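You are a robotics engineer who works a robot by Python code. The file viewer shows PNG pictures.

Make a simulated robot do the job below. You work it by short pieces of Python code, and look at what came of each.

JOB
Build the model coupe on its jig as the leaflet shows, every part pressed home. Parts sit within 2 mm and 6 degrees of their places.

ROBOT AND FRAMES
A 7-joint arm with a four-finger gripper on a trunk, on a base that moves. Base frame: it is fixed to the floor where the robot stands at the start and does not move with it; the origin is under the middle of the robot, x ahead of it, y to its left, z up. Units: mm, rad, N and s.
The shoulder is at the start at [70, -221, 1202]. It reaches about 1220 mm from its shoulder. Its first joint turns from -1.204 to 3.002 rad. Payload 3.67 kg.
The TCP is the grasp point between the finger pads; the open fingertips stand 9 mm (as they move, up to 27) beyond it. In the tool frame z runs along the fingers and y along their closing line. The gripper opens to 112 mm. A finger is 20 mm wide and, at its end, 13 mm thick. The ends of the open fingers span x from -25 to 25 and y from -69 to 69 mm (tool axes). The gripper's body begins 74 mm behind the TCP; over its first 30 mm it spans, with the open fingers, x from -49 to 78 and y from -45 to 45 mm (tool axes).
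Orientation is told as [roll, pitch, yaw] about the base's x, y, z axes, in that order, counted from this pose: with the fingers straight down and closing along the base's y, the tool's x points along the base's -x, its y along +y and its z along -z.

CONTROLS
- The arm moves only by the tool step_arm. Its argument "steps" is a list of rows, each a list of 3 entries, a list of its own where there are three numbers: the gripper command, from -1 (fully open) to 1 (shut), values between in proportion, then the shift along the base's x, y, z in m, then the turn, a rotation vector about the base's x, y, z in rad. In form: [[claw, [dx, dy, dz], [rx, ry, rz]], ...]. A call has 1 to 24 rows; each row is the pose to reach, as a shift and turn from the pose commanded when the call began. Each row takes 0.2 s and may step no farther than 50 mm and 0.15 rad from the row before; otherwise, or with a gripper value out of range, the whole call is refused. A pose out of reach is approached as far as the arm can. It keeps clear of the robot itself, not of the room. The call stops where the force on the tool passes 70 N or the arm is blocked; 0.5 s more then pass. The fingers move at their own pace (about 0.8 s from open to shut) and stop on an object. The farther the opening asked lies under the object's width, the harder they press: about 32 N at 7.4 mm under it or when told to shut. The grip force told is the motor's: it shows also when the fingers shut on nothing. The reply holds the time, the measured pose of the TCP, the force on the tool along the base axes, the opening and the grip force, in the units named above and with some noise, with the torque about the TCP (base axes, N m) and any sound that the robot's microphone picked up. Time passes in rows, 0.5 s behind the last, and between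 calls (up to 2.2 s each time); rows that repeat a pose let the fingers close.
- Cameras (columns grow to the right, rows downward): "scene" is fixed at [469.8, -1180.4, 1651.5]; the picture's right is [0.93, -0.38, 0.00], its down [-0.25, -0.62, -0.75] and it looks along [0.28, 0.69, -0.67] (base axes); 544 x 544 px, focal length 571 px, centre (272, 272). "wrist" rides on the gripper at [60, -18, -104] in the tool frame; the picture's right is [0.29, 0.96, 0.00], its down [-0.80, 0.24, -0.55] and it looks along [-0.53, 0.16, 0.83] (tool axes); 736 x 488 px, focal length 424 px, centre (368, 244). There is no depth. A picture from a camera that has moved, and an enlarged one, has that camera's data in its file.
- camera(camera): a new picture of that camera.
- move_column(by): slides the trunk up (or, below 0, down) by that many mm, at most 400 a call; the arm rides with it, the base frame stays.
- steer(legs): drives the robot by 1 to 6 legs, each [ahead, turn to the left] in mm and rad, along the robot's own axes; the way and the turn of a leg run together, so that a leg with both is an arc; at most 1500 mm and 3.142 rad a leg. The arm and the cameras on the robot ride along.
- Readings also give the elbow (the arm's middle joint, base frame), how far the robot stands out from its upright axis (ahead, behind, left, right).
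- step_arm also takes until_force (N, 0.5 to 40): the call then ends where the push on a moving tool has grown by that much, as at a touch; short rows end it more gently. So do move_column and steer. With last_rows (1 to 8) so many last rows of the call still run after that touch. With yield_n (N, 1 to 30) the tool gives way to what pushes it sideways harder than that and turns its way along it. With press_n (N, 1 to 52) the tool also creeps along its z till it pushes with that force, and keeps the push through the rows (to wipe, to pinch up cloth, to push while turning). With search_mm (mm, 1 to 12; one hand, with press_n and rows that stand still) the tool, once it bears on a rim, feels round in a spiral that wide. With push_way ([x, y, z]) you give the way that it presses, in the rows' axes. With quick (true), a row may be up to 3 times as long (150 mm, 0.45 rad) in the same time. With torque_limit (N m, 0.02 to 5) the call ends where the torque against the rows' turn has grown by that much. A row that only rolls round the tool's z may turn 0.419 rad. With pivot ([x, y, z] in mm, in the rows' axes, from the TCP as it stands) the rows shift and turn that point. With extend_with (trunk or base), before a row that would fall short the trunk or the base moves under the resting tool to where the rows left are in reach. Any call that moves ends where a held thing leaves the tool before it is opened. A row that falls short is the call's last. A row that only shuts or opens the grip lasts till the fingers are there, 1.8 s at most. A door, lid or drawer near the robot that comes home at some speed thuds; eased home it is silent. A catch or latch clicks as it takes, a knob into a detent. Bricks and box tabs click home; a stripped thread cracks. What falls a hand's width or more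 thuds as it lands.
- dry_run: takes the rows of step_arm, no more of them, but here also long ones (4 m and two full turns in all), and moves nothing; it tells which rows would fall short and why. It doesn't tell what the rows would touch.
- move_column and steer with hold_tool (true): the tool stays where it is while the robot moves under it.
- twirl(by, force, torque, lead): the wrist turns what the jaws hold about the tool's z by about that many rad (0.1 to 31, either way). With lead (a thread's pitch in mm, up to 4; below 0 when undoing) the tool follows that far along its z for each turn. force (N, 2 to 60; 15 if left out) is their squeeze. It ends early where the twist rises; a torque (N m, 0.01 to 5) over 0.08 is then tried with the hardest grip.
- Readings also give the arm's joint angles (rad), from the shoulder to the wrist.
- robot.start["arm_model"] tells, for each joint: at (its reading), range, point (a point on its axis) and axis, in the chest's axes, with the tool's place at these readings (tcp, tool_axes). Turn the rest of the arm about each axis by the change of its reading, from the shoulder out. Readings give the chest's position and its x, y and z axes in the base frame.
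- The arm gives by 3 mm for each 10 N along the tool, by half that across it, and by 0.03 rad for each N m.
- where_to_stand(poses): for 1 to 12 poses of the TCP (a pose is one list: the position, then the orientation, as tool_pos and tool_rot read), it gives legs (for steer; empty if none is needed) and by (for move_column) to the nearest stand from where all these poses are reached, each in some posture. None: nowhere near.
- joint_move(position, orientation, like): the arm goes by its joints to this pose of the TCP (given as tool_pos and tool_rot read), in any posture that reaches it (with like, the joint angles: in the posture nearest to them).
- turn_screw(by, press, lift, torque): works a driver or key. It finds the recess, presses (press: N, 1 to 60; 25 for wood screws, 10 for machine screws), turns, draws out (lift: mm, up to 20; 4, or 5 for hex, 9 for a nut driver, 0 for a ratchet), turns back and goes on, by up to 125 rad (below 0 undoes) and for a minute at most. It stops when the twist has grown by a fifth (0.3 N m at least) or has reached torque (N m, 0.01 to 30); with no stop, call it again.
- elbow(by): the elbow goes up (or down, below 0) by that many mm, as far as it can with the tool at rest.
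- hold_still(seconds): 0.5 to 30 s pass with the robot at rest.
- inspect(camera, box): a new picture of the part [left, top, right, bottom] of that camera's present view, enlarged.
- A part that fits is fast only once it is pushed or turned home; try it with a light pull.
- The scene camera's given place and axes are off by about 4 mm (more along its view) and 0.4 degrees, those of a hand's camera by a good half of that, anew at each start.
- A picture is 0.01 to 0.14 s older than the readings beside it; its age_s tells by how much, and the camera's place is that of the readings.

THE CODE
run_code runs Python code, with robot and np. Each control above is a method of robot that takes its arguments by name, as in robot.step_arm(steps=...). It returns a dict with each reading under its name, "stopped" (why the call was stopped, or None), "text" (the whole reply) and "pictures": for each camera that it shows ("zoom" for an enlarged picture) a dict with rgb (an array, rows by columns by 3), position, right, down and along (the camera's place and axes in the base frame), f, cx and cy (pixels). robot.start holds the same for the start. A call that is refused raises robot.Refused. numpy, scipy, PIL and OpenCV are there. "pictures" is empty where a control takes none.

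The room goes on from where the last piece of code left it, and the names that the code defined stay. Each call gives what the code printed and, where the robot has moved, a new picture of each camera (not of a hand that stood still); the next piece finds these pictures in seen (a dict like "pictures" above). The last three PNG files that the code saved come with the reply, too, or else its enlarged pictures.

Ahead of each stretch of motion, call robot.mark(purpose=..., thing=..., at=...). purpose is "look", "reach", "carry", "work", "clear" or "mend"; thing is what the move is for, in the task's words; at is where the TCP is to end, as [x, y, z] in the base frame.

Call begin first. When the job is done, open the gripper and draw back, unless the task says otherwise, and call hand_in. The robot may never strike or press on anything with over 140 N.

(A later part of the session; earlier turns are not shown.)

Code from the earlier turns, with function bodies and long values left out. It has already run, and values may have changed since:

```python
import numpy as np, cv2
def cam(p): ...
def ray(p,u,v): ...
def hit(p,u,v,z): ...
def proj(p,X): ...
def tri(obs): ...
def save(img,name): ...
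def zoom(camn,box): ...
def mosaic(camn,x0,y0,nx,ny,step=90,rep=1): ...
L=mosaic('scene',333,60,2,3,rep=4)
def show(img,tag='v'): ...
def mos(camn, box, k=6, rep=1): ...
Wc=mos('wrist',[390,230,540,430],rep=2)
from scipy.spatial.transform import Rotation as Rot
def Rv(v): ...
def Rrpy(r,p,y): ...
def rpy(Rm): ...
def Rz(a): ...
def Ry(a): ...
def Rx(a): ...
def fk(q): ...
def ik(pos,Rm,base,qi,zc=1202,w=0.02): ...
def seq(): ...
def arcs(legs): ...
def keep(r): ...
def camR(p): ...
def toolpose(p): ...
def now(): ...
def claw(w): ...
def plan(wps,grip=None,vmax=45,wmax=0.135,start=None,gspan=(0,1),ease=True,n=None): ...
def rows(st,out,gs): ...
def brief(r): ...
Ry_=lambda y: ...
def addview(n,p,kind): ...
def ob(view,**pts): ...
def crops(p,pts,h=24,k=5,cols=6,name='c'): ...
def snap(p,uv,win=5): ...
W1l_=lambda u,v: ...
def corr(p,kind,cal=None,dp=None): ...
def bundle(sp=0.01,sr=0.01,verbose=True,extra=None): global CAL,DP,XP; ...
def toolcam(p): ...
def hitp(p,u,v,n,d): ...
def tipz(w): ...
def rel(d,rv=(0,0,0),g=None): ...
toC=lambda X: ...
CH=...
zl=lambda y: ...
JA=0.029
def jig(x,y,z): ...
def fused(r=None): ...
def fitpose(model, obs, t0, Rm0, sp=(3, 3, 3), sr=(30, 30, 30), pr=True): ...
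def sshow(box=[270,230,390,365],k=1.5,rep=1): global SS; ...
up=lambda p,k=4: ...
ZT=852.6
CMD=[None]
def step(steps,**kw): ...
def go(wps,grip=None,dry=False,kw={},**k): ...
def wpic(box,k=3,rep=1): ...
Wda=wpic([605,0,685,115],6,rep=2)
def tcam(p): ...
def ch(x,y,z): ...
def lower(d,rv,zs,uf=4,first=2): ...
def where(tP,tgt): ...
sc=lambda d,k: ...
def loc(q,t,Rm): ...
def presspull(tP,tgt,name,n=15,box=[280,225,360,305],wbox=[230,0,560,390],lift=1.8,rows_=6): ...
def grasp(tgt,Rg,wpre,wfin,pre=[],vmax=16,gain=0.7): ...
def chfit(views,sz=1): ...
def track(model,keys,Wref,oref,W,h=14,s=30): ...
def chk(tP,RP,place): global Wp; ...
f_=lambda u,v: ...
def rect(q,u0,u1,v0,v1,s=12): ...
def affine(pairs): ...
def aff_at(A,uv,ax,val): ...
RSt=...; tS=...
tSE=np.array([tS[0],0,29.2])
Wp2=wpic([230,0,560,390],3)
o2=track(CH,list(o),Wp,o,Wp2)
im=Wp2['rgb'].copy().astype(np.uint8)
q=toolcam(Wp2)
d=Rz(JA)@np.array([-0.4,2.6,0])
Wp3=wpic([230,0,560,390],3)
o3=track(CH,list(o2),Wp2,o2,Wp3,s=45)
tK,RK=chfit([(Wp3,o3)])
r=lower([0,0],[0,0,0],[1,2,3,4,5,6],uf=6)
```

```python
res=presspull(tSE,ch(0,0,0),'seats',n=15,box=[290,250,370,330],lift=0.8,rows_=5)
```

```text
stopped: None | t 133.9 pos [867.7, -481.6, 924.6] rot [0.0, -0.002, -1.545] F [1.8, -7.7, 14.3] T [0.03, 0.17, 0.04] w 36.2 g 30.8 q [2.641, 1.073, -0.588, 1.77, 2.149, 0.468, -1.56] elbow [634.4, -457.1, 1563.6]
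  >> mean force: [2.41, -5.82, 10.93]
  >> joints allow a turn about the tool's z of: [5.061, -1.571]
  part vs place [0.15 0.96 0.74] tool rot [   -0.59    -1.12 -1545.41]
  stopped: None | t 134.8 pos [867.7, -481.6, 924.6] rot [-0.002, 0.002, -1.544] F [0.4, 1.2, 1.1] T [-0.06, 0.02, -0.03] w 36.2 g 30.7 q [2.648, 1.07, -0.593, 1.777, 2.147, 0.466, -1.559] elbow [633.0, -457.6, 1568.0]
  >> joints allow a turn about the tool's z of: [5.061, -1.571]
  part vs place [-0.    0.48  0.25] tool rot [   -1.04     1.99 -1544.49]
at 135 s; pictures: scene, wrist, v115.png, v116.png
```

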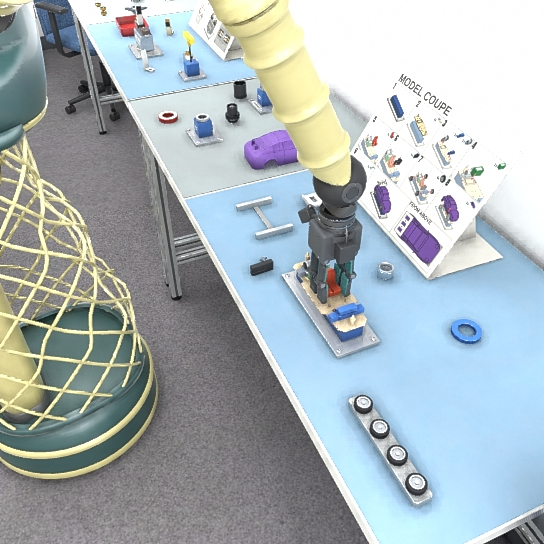

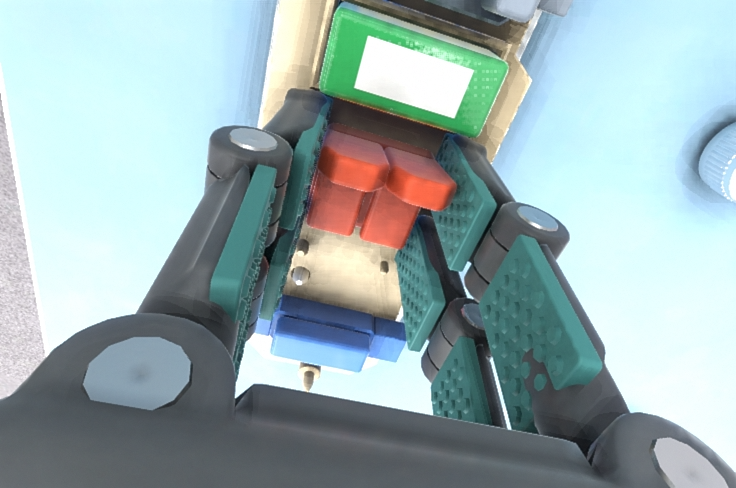

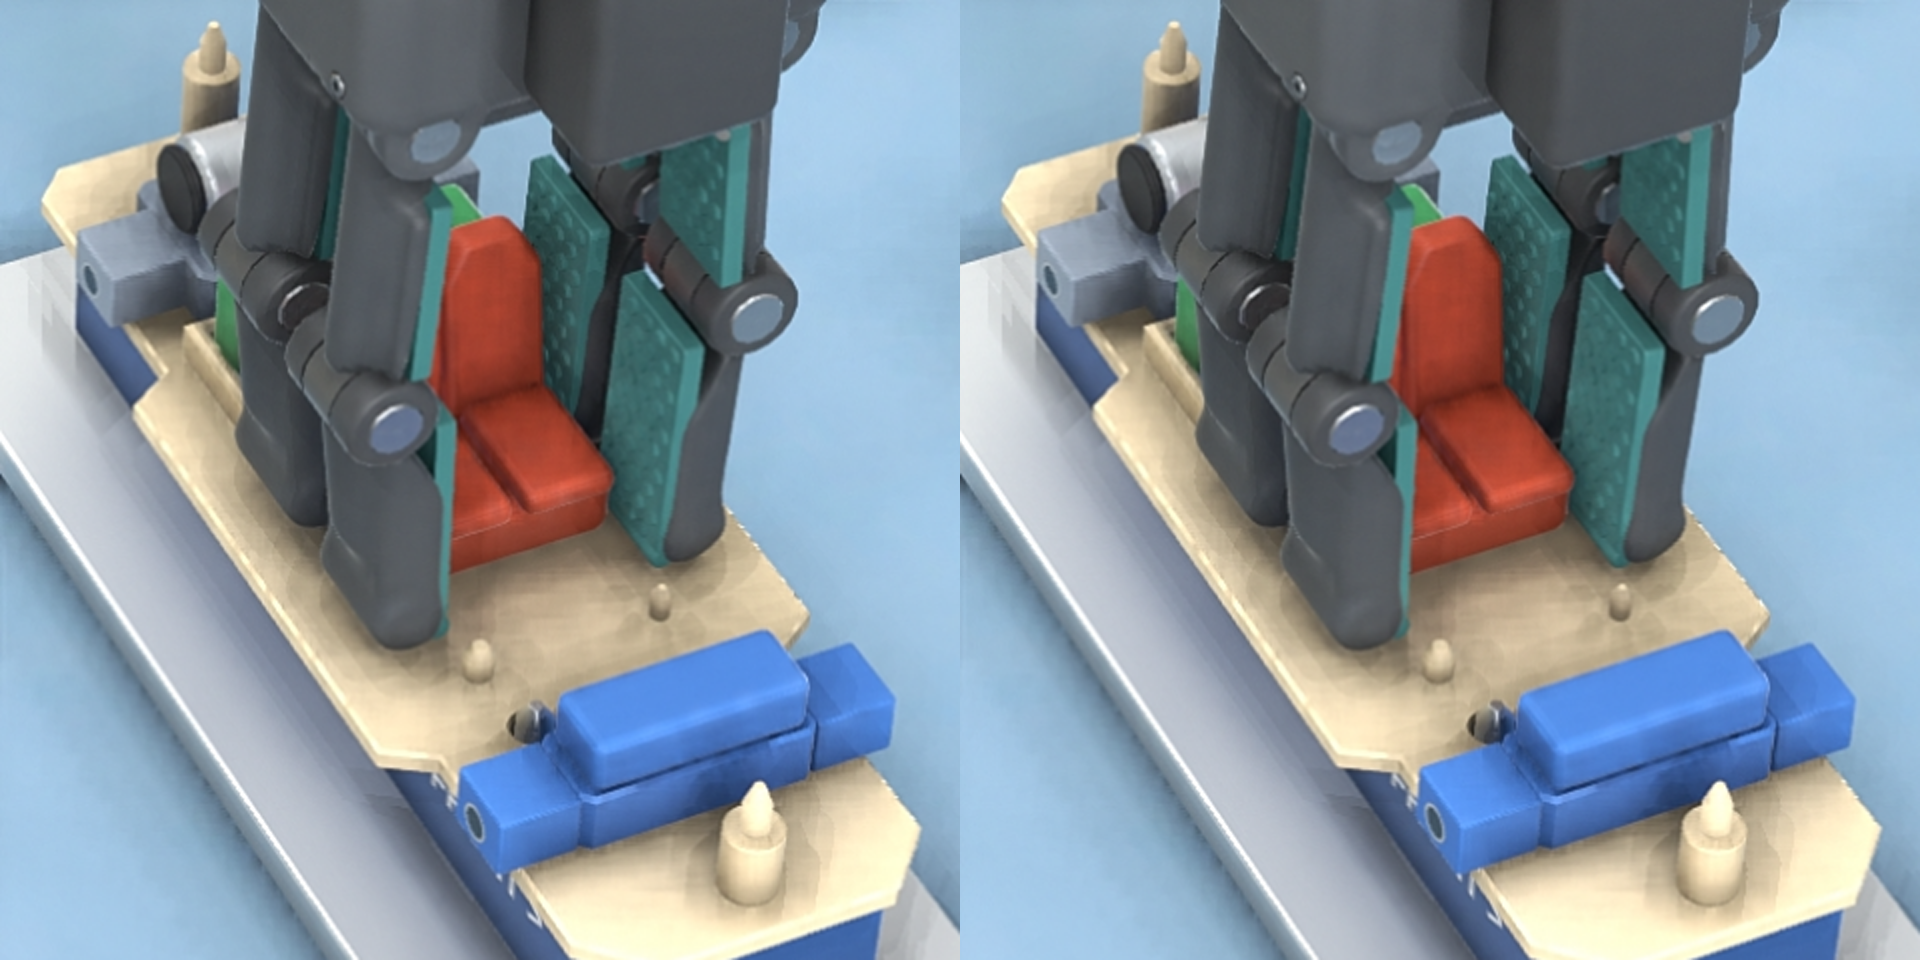

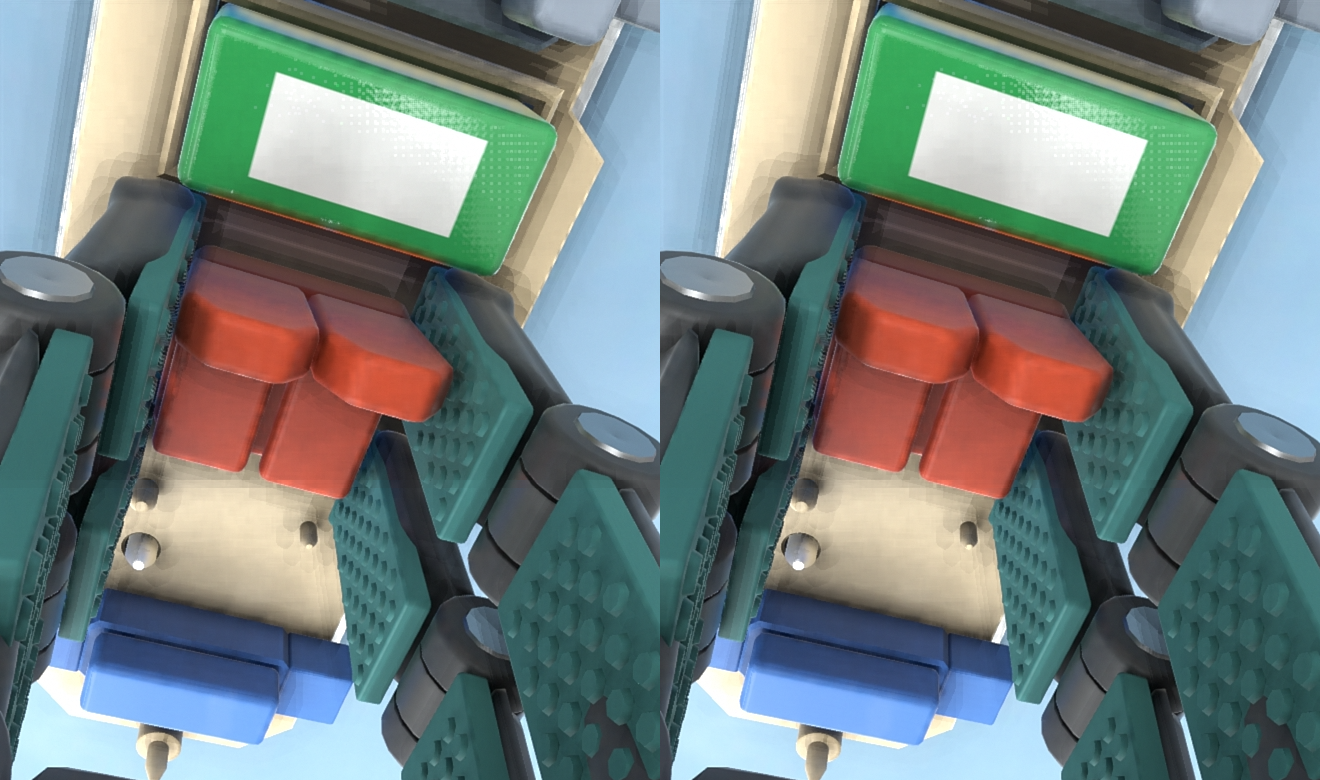

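```python
r=step([rel([0,0,z]) for z in (1,2,2)]); where(tSE,ch(0,0,0))
b=mos('scene',[290,250,370,330]); wb=wpic([230,0,560,390],2)
show(np.hstack([up(res[2],2),up(b,2)])); show(np.hstack([res[3]['rgb'],wb['rgb']]))
```

```text
stopped: None | t 135.6 pos [867.7, -481.6, 926.4] rot [-0.001, 0.006, -1.546] F [1.7, 2.6, -2.1] T [0.05, -0.06, 0.0] w 36.2 g 30.5 q [2.656, 1.054, -0.602, 1.794, 2.147, 0.456, -1.548] elbow [630.3, -451.3, 1575.6]
  >> joints allow a turn about the tool's z of: [5.061, -1.571]
  part vs place [0.15 0.4  2.47] tool rot [   -0.64     6.34 -1545.31]
at 136 s; pictures: scene, wrist, v117.png, v118.png
```

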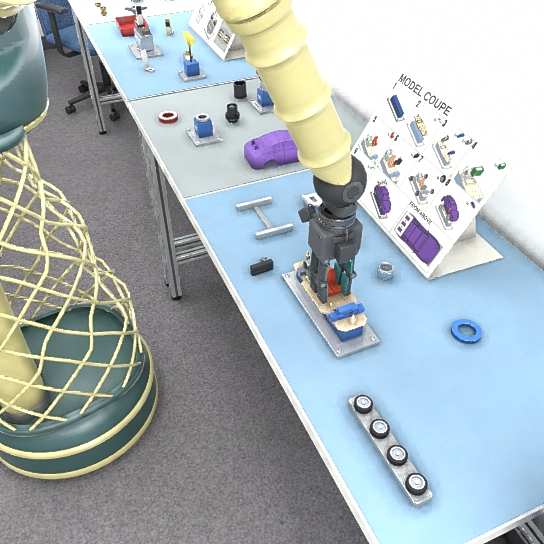

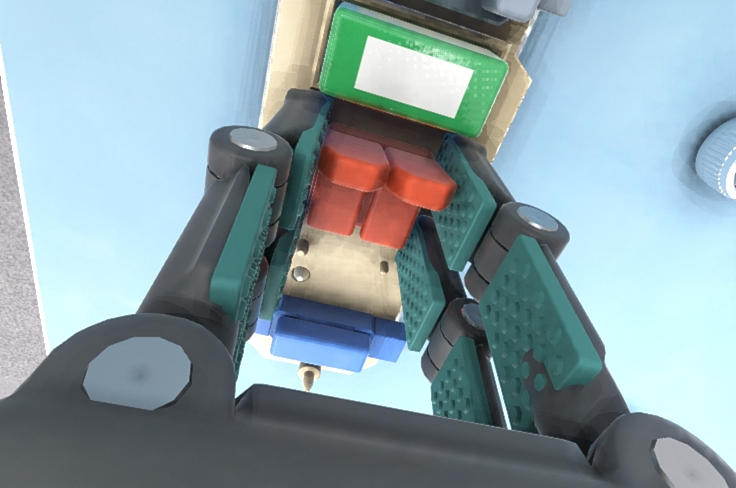

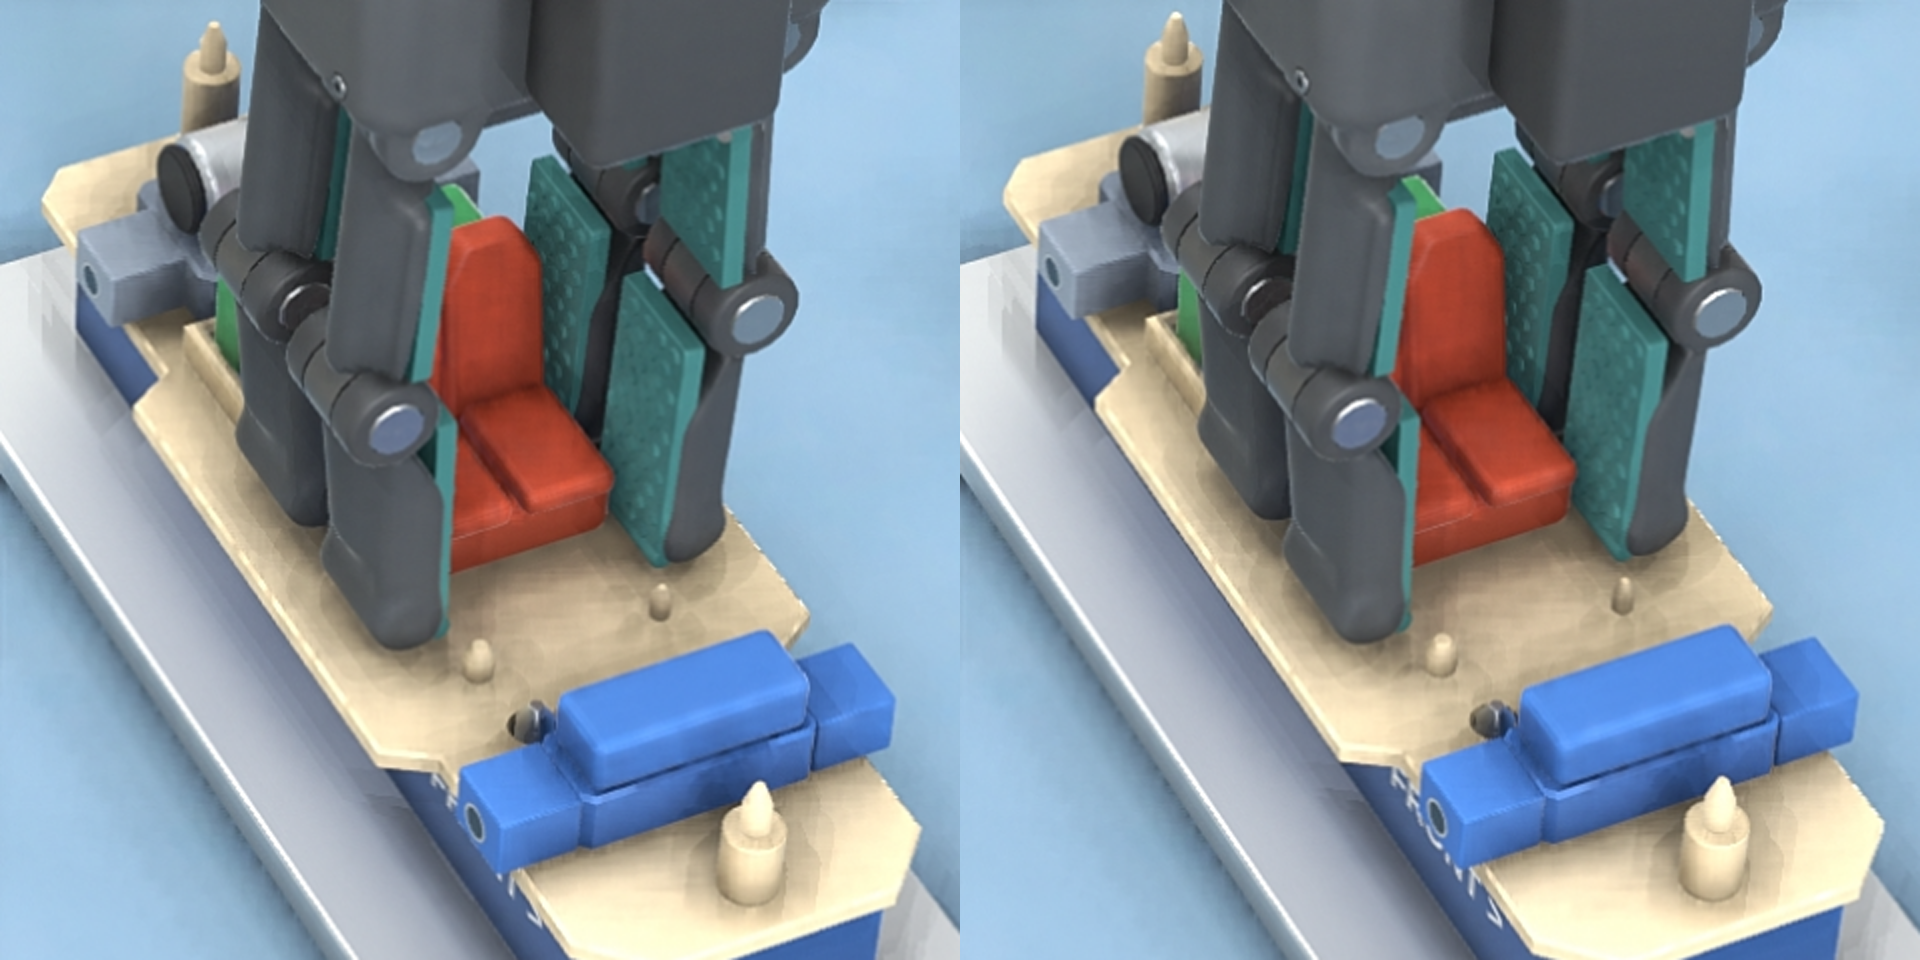

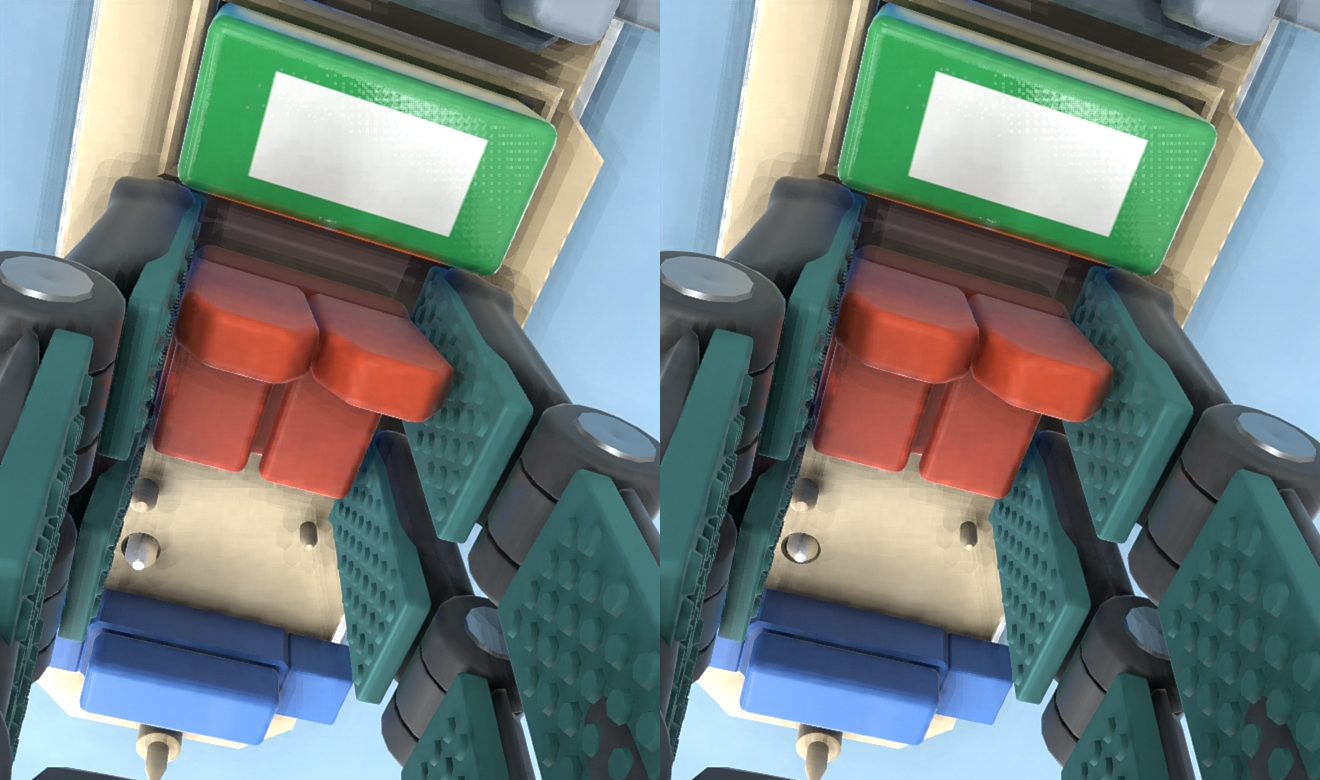

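```python
r=lower([0,0],[0,0,0],[1,2,3],uf=3.5); where(tSE,ch(0,0,0))
Sd=mos('scene',[240,246,284,286],rep=4); show(up(Sd,3))
print(Wda['rgb'].shape,Wc['rgb'].shape,L['rgb'].shape)
show(Wda['rgb']); show(L['rgb'])
```

```text
stopped: None | t 136.6 pos [866.9, -482.2, 923.5] rot [-0.001, 0.002, -1.545] F [1.1, 0.1, -1.2] T [0.0, -0.02, 0.03] w 36.2 g 30.6 q [2.644, 1.047, -0.597, 1.799, 2.14, 0.449, -1.532] elbow [636.6, -449.2, 1575.8]
  >> joints allow a turn about the tool's z of: [5.061, -1.571]
  part vs place [-0.89  0.3   0.02] tool rot [   -1.24     2.29 -1544.96]
(690, 480, 3) (1200, 900, 3) (1620, 1080, 3)
at 137 s; pictures: scene, wrist, v119.png, v120.png, v121.png
```

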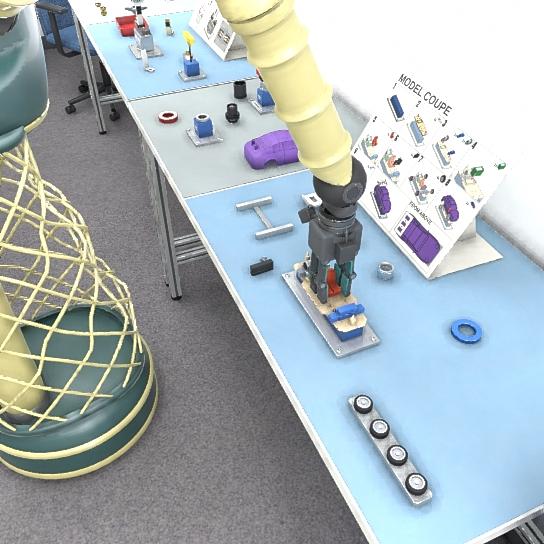

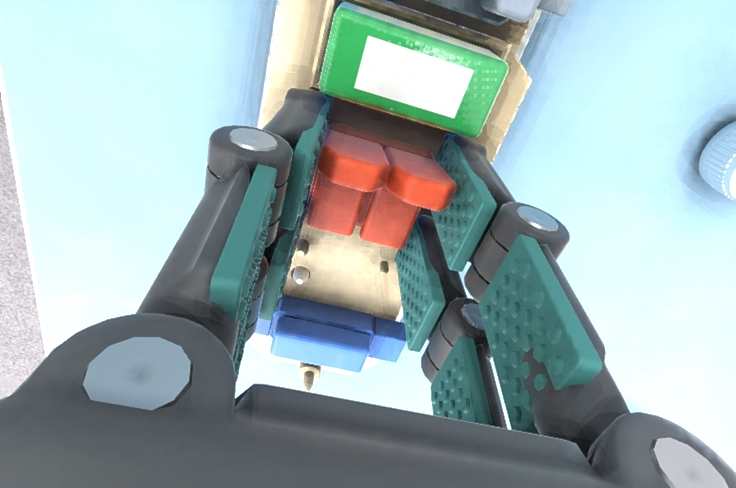

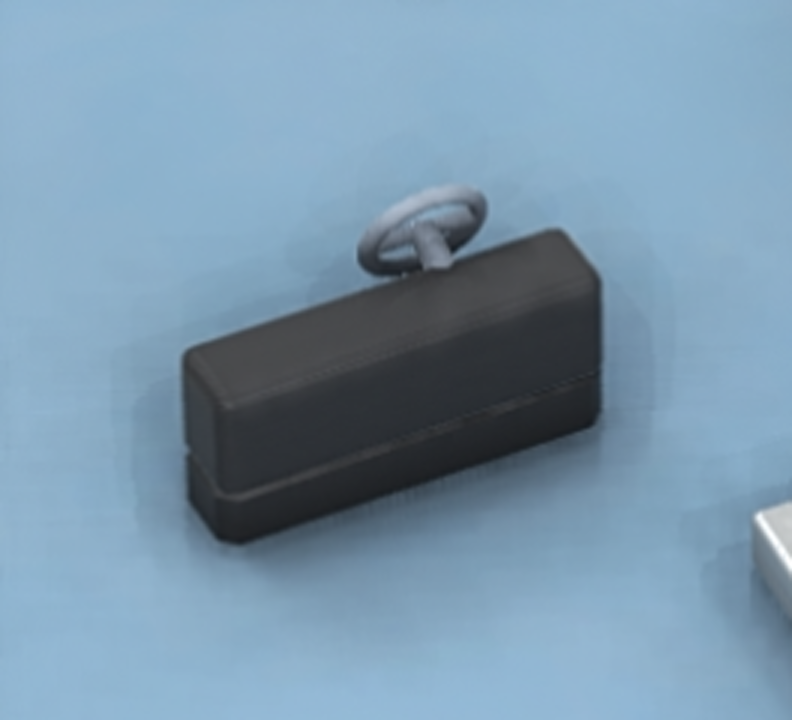

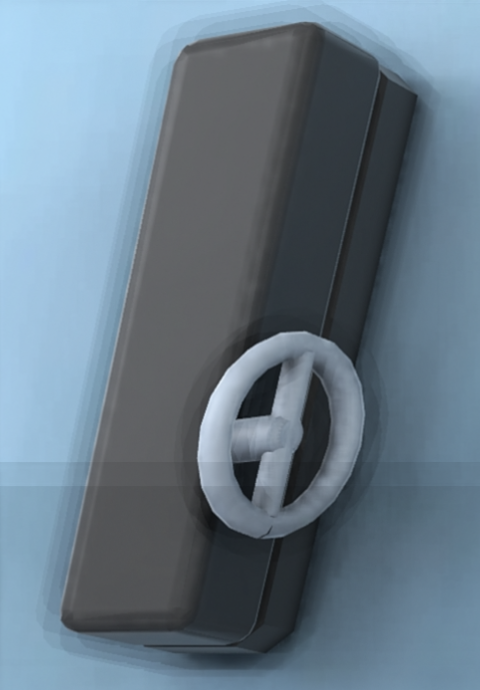

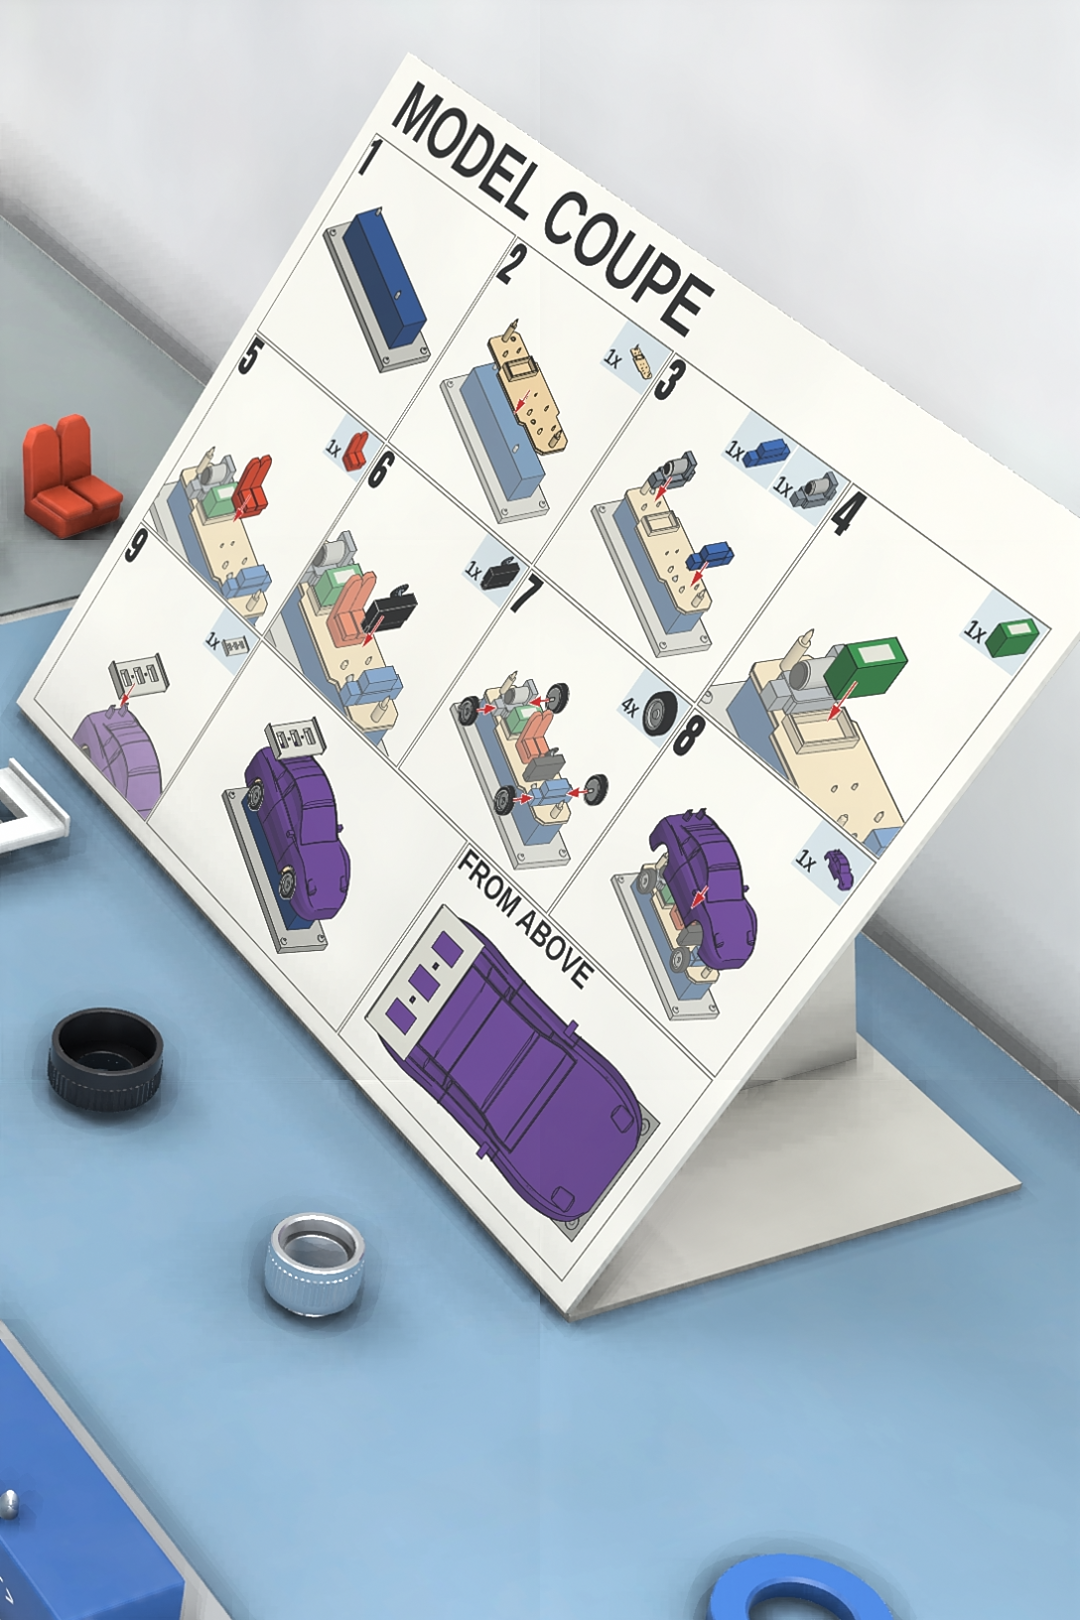

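```python
qs=corr(Sd,'s'); qw=corr(Wda,'w')
print(Sd['rgb'].shape)
os_=dict(tRR=(183/3,351/3),tFR=(222/3,404/3),tFL=(602/3,278/3),tRL=(556/3,225/3))
ow=dict(tFR=(178,45),tRR=(320,18),tRL=(192,632),tFL=(60,630))
for k in os_: print(k,tri([(qs,*os_[k]),(qw,*ow[k])]))
print('wheel hub',tri([(qs,421/3,228/3),(qw,285,435)]))
print('bottom FR',hit(qs,226/3,548/3,ZT),'bottom FL',hit(qs,602/3,424/3,ZT),'bottom RR',hit(qw,416,95,ZT),'bottom RL',hit(qw,290,650,ZT))
print(qw['position'],qw['along'])
show(Wc['rgb'])
```

```text
(240, 264, 3)
tRR (array([ 763.58, -322.87,  872.31]), [array([-0.1, -0. ]), array([-0.2,  0.2])])
tFR (array([ 764.61, -333.76,  872.65]), [array([0.7, 0. ]), array([ 1.8, -2.9])])
tFL (array([ 813.54, -329.27,  872.36]), [array([ 0.9, -0.1]), array([ 2.2, -3.3])])
tRL (array([ 812.55, -317.93,  871.91]), [array([ 1.5, -0.2]), array([ 4. , -5.8])])
wheel hub (array([ 796.51, -314.63,  873.93]), [array([ 0.5, -0. ]), array([ 1.4, -2.1])])
bottom FR [ 763.46 -335.88  852.6 ] bottom FL [ 811.94 -332.18  852.6 ] bottom RR [ 765.66 -321.72  852.6 ] bottom RL [ 812.88 -317.43  852.6 ]
[ 827.29 -206.66 1129.47] [ 0.32 -0.75 -0.58]
at 137 s; pictures: v122.png
```

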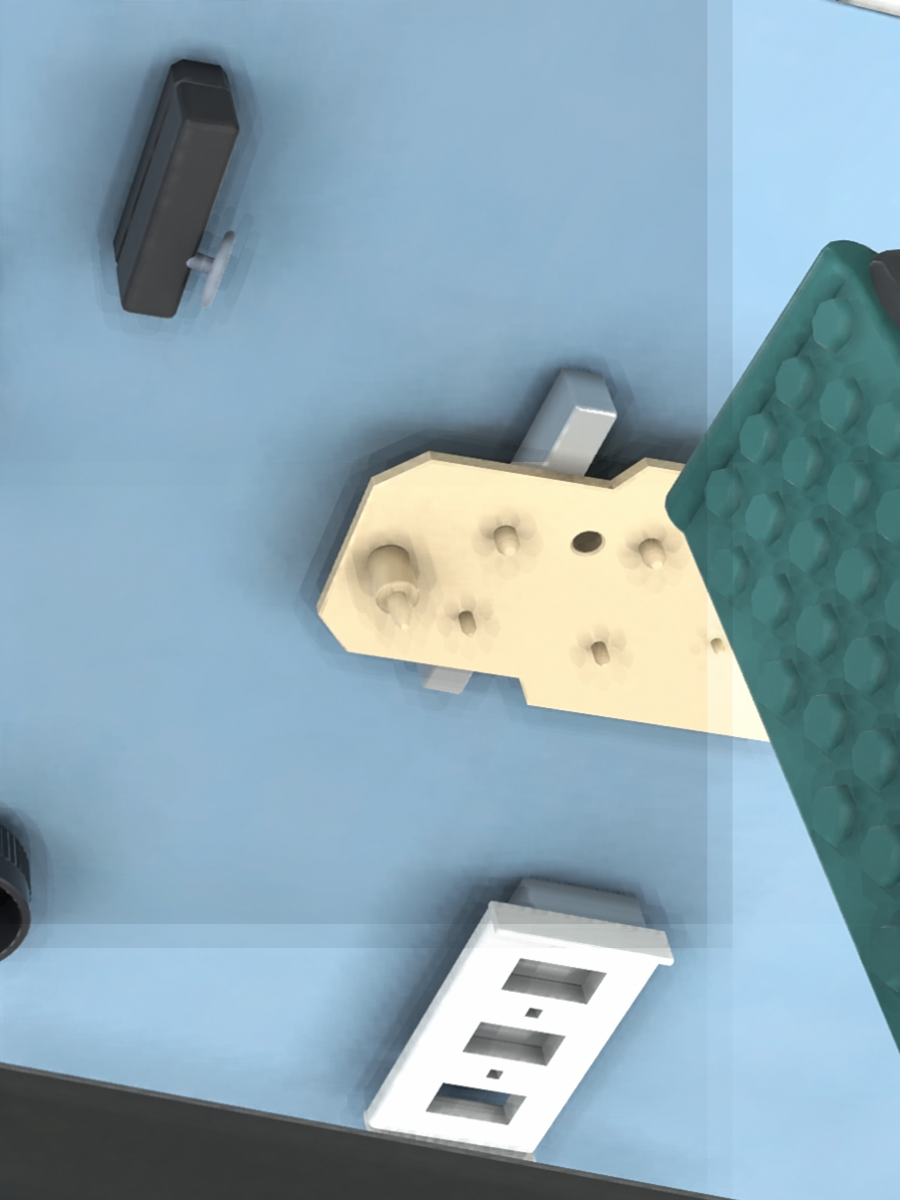

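```python
DC=np.array([788.57,-325.96,ZT]); DY=0.096
Rd=Ry_(-np.pi/2+DY); gD=DC+Rz(DY)@np.array([0,13,27.])
p,Rm=fused(); CMD[0]=(p,Rm)
wp=[(p+[0,0,48],Rm),(np.array([825,-385,985.]),Ry_(-np.pi/2+0.06)),(gD+[0,-3,70],Rd),(gD+[0,0,36],Rd)]
go(wp,dry=True)
```

```text
9 rows: every row is in reach
at 137 s; pictures: scene, wrist
```

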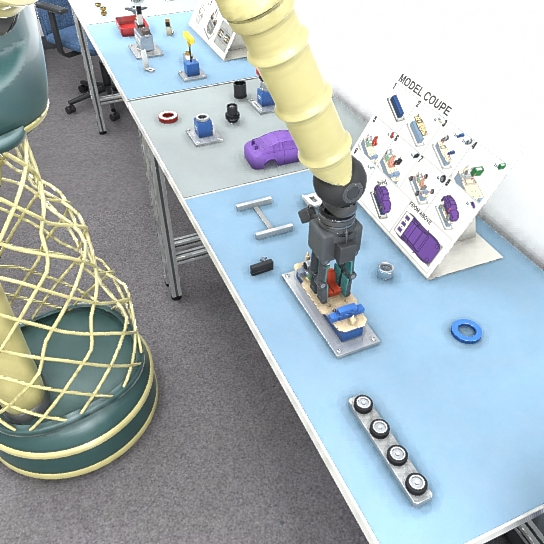

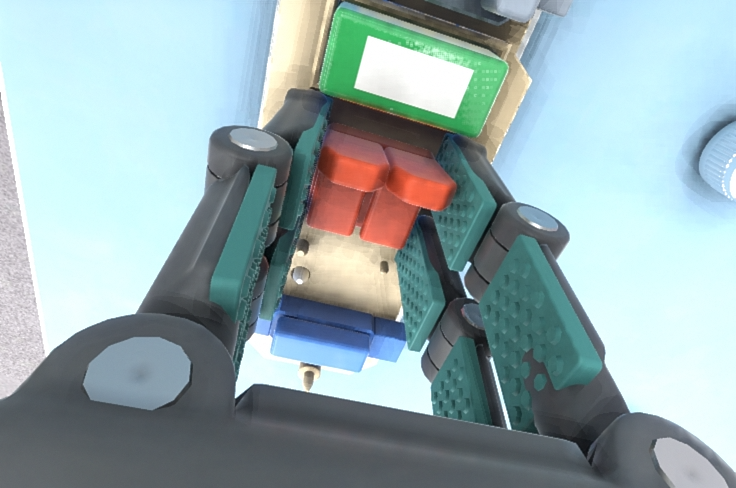

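```python
robot.mark(purpose='clear',thing='seats',at=[*map(float,p+[0,0,55])])
r=step([rel([0,0,0],g=claw(48)),rel([0,0,0],g=claw(48))])
p,Rm=fused(); CMD[0]=(p,Rm)
robot.mark(purpose='reach',thing='dashboard',at=[*map(float,gD)])
wp=[(p+[0,0,28],Rm),(p+[-2,4,60],Rm),(np.array([822,-385,990.]),Ry_(-np.pi/2+0.06)),(gD+[0,-3,72],Rd),(gD+[0,0,36],Rd)]
go(wp,grip=claw(62),vmax=40)
Wd1=wpic([230,60,560,390],3); show(Wd1['rgb']); sshow([225,190,385,365],1)
```

```text
stopped: None | t 138.4 pos [866.8, -481.4, 923.9] rot [0.0, 0.003, -1.54] F [-0.6, -0.9, 0.5] T [0.01, -0.04, 0.03] w 48.6 g 0.0 q [2.648, 1.059, -0.595, 1.789, 2.14, 0.457, -1.546] elbow [632.5, -453.6, 1573.7]
  >> mean force: [0.47, 0.1, -0.23]
  >> joints allow a turn about the tool's z of: [5.061, -1.571]
  stopped: None | t 141.6 pos [786.5, -313.2, 915.5] rot [0.0, -0.001, -1.476] F [-0.4, 0.1, -0.1] T [-0.02, 0.02, 0.01] w 62.3 g 0.0 q [2.272, 0.637, -0.546, 2.159, 2.152, -0.08, -1.265] elbow [790.7, -274.4, 1617.0]
  >> joints allow a turn about the tool's z of: [4.887, -2.443]
  true [ 785.96 -312.64  915.75] [    0.7    -1.9 -1475.6] mrad; err [-1.37  0.38  0.15] [-1.85 -0.86 -0.81]
at 142 s; pictures: scene, wrist, v123.png, v124.png
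```

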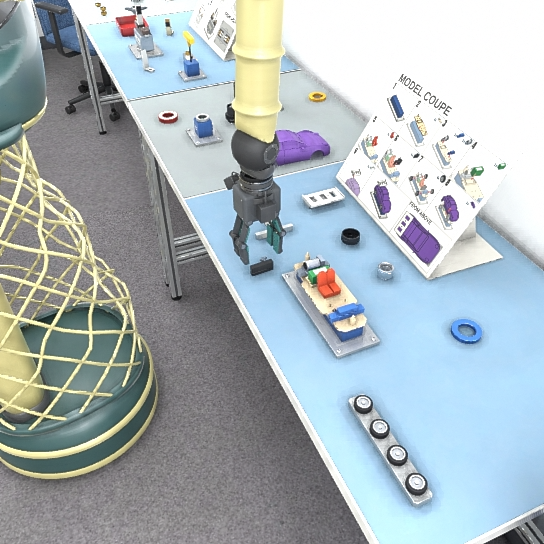

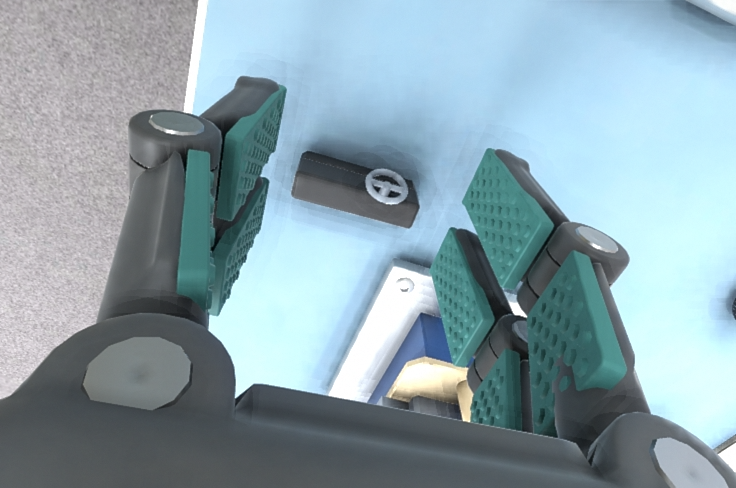

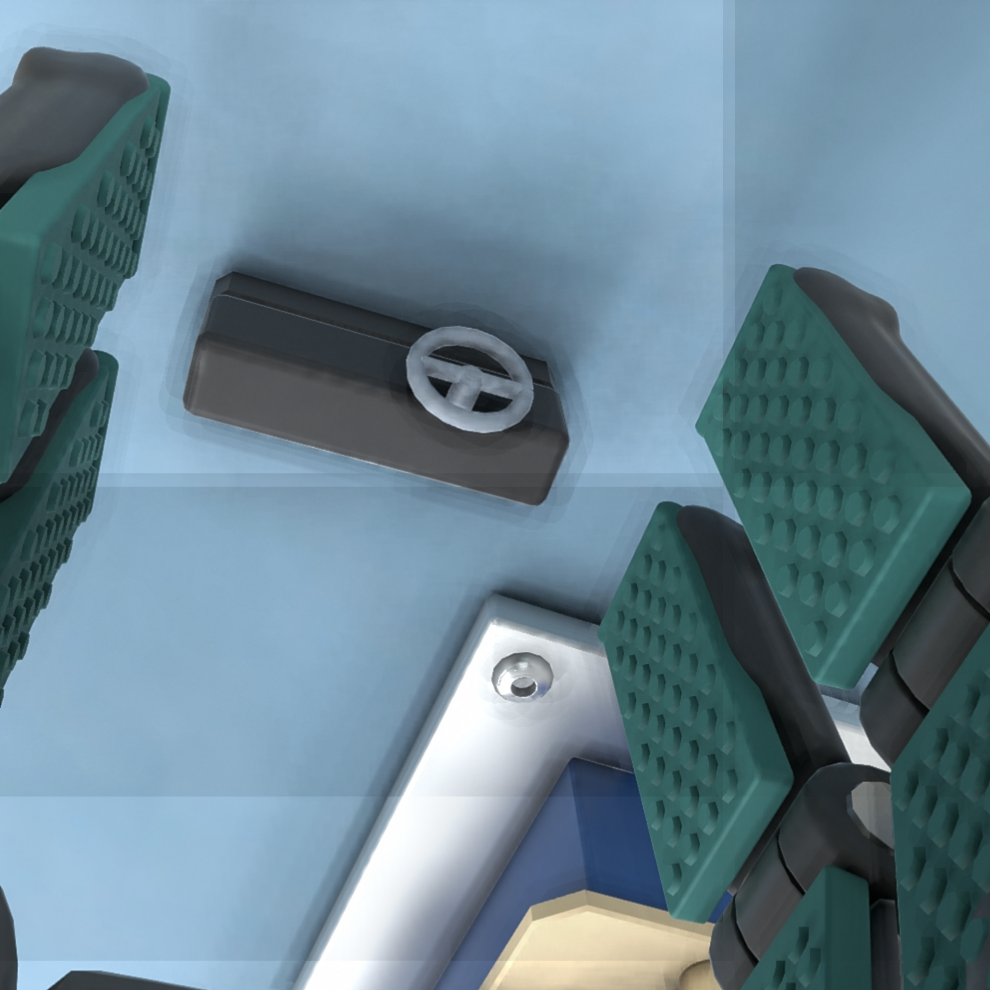

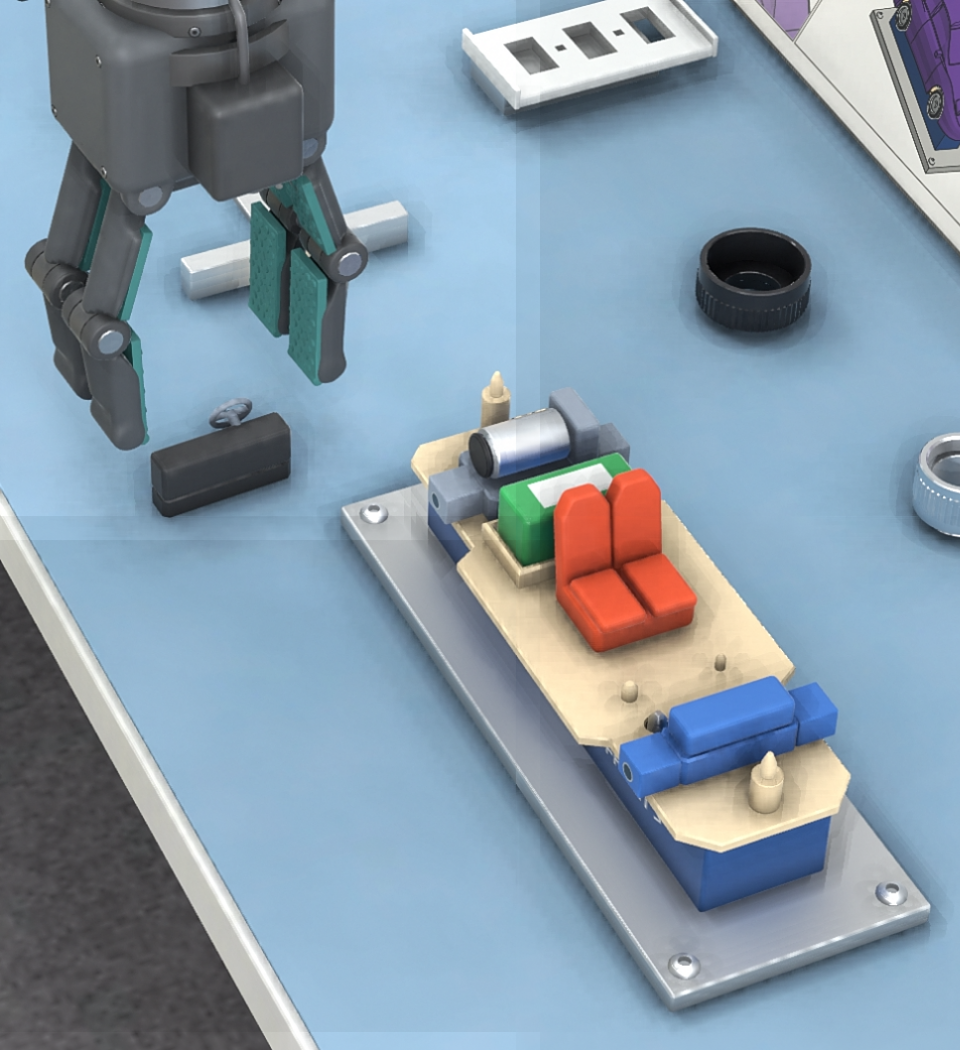

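```python
q1=corr(Wd1,'w')
o1=dict(tRR=(200,336),tFR=(181,413),tFL=(541,509),tRL=(572,433))
P={}
for k in o1:
    X,res_=tri([(qs,*os_[k]),(qw,*ow[k]),(q1,*o1[k])]); P[k]=X; print(k,X,res_, 'plane',hit(q1,*o1[k],872.4))
hub=tri([(qs,421/3,228/3),(qw,285,435),(q1,469,379)]); print(hub)
print('bottom',hit(q1,233,271,ZT),hit(q1,215,281,ZT),hit(q1,548,361,ZT))
C_=np.mean([hit(q1,*o1[k],872.4) for k in o1],0); print(C_)
v=hit(q1,*o1['tRL'],872.4)+hit(q1,*o1['tFL'],872.4)-hit(q1,*o1['tRR'],872.4)-hit(q1,*o1['tFR'],872.4); print(np.arctan2(v[1],v[0]),np.linalg.norm(v)/2)
```

```text
tRR [ 763.39 -323.66  872.98] [array([0.2, 0.1]), array([-12.7,  -3.2]), array([ 4. , -7.3])] plane [ 763.22 -325.07  872.4 ]
tFR [ 764.35 -334.58  873.38] [array([0.8, 0.1]), array([-10.6,  -7.3]), array([ 4.9, -7.1])] plane [ 764.07 -336.34  872.4 ]
tFL [ 813.28 -330.21  873.18] [array([ 1.2, -0.1]), array([-11.2,  -7.9]), array([ 4.4, -8.2])] plane [ 813.55 -332.01  872.4 ]
tRL [ 812.32 -318.73  872.54] [array([ 1.8, -0. ]), array([-7.6, -9.9]), array([ 4.1, -6.9])] plane [ 812.31 -319.91  872.4 ]
(array([ 796.28, -315.56,  874.68]), [array([0.8, 0.1]), array([-12.9,  -6.5]), array([ 4.7, -8.6])])
bottom [ 764.62 -323.58  852.6 ] [ 762.76 -325.9   852.6 ] [ 810.57 -319.49  852.6 ]
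[ 788.29 -328.33  872.4 ]
0.09601290168715813 49.51233608746904
at 142 s; pictures: none, as the robot has not moved
```

```python
DC=np.array([788.3,-327.7,ZT]); gD=DC+Rz(DY)@np.array([0,13.5,26.5])
robot.mark(purpose='reach',thing='dashboard',at=[*map(float,gD)])
pg,Rg=grasp(gD,Rd,60,49.5,vmax=14)
Wd2=wpic([230,60,560,390],3); show(Wd2['rgb']); sshow([230,220,300,290],2)
```

```text
stopped: None | t 143.0 pos [786.4, -313.5, 878.9] rot [-0.001, -0.001, -1.476] F [0.3, 0.5, -1.3] T [0.01, 0.0, -0.03] w 60.5 g 0.0 q [2.157, 0.63, -0.504, 2.115, 2.161, -0.14, -1.243] elbow [815.9, -263.1, 1579.7]
  >> joints allow a turn about the tool's z of: [4.887, -2.967]
  true [ 786.15 -313.35  878.81] [   -1.5    -1.7 -1476.1] mrad; err [-0.86  0.91 -0.29] [-1.87  1.32 -1.34]
  stopped: None | t 144.8 pos [788.6, -313.4, 879.7] rot [-0.001, 0.001, -1.476] F [-0.2, -0.9, 0.0] T [0.01, 0.01, 0.02] w 50.3 g 30.6 q [2.164, 0.634, -0.504, 2.115, 2.155, -0.133, -1.243] elbow [816.4, -266.9, 1580.1]
  >> mean force: [0.05, 0.02, 0.02]
  >> joints allow a turn about the tool's z of: [4.887, -2.967]
  grasp at [ 787.88 -313.25  879.44] [   -0.68     0.6  -1476.03]
at 145 s; pictures: scene, wrist, v125.png, v126.png
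```

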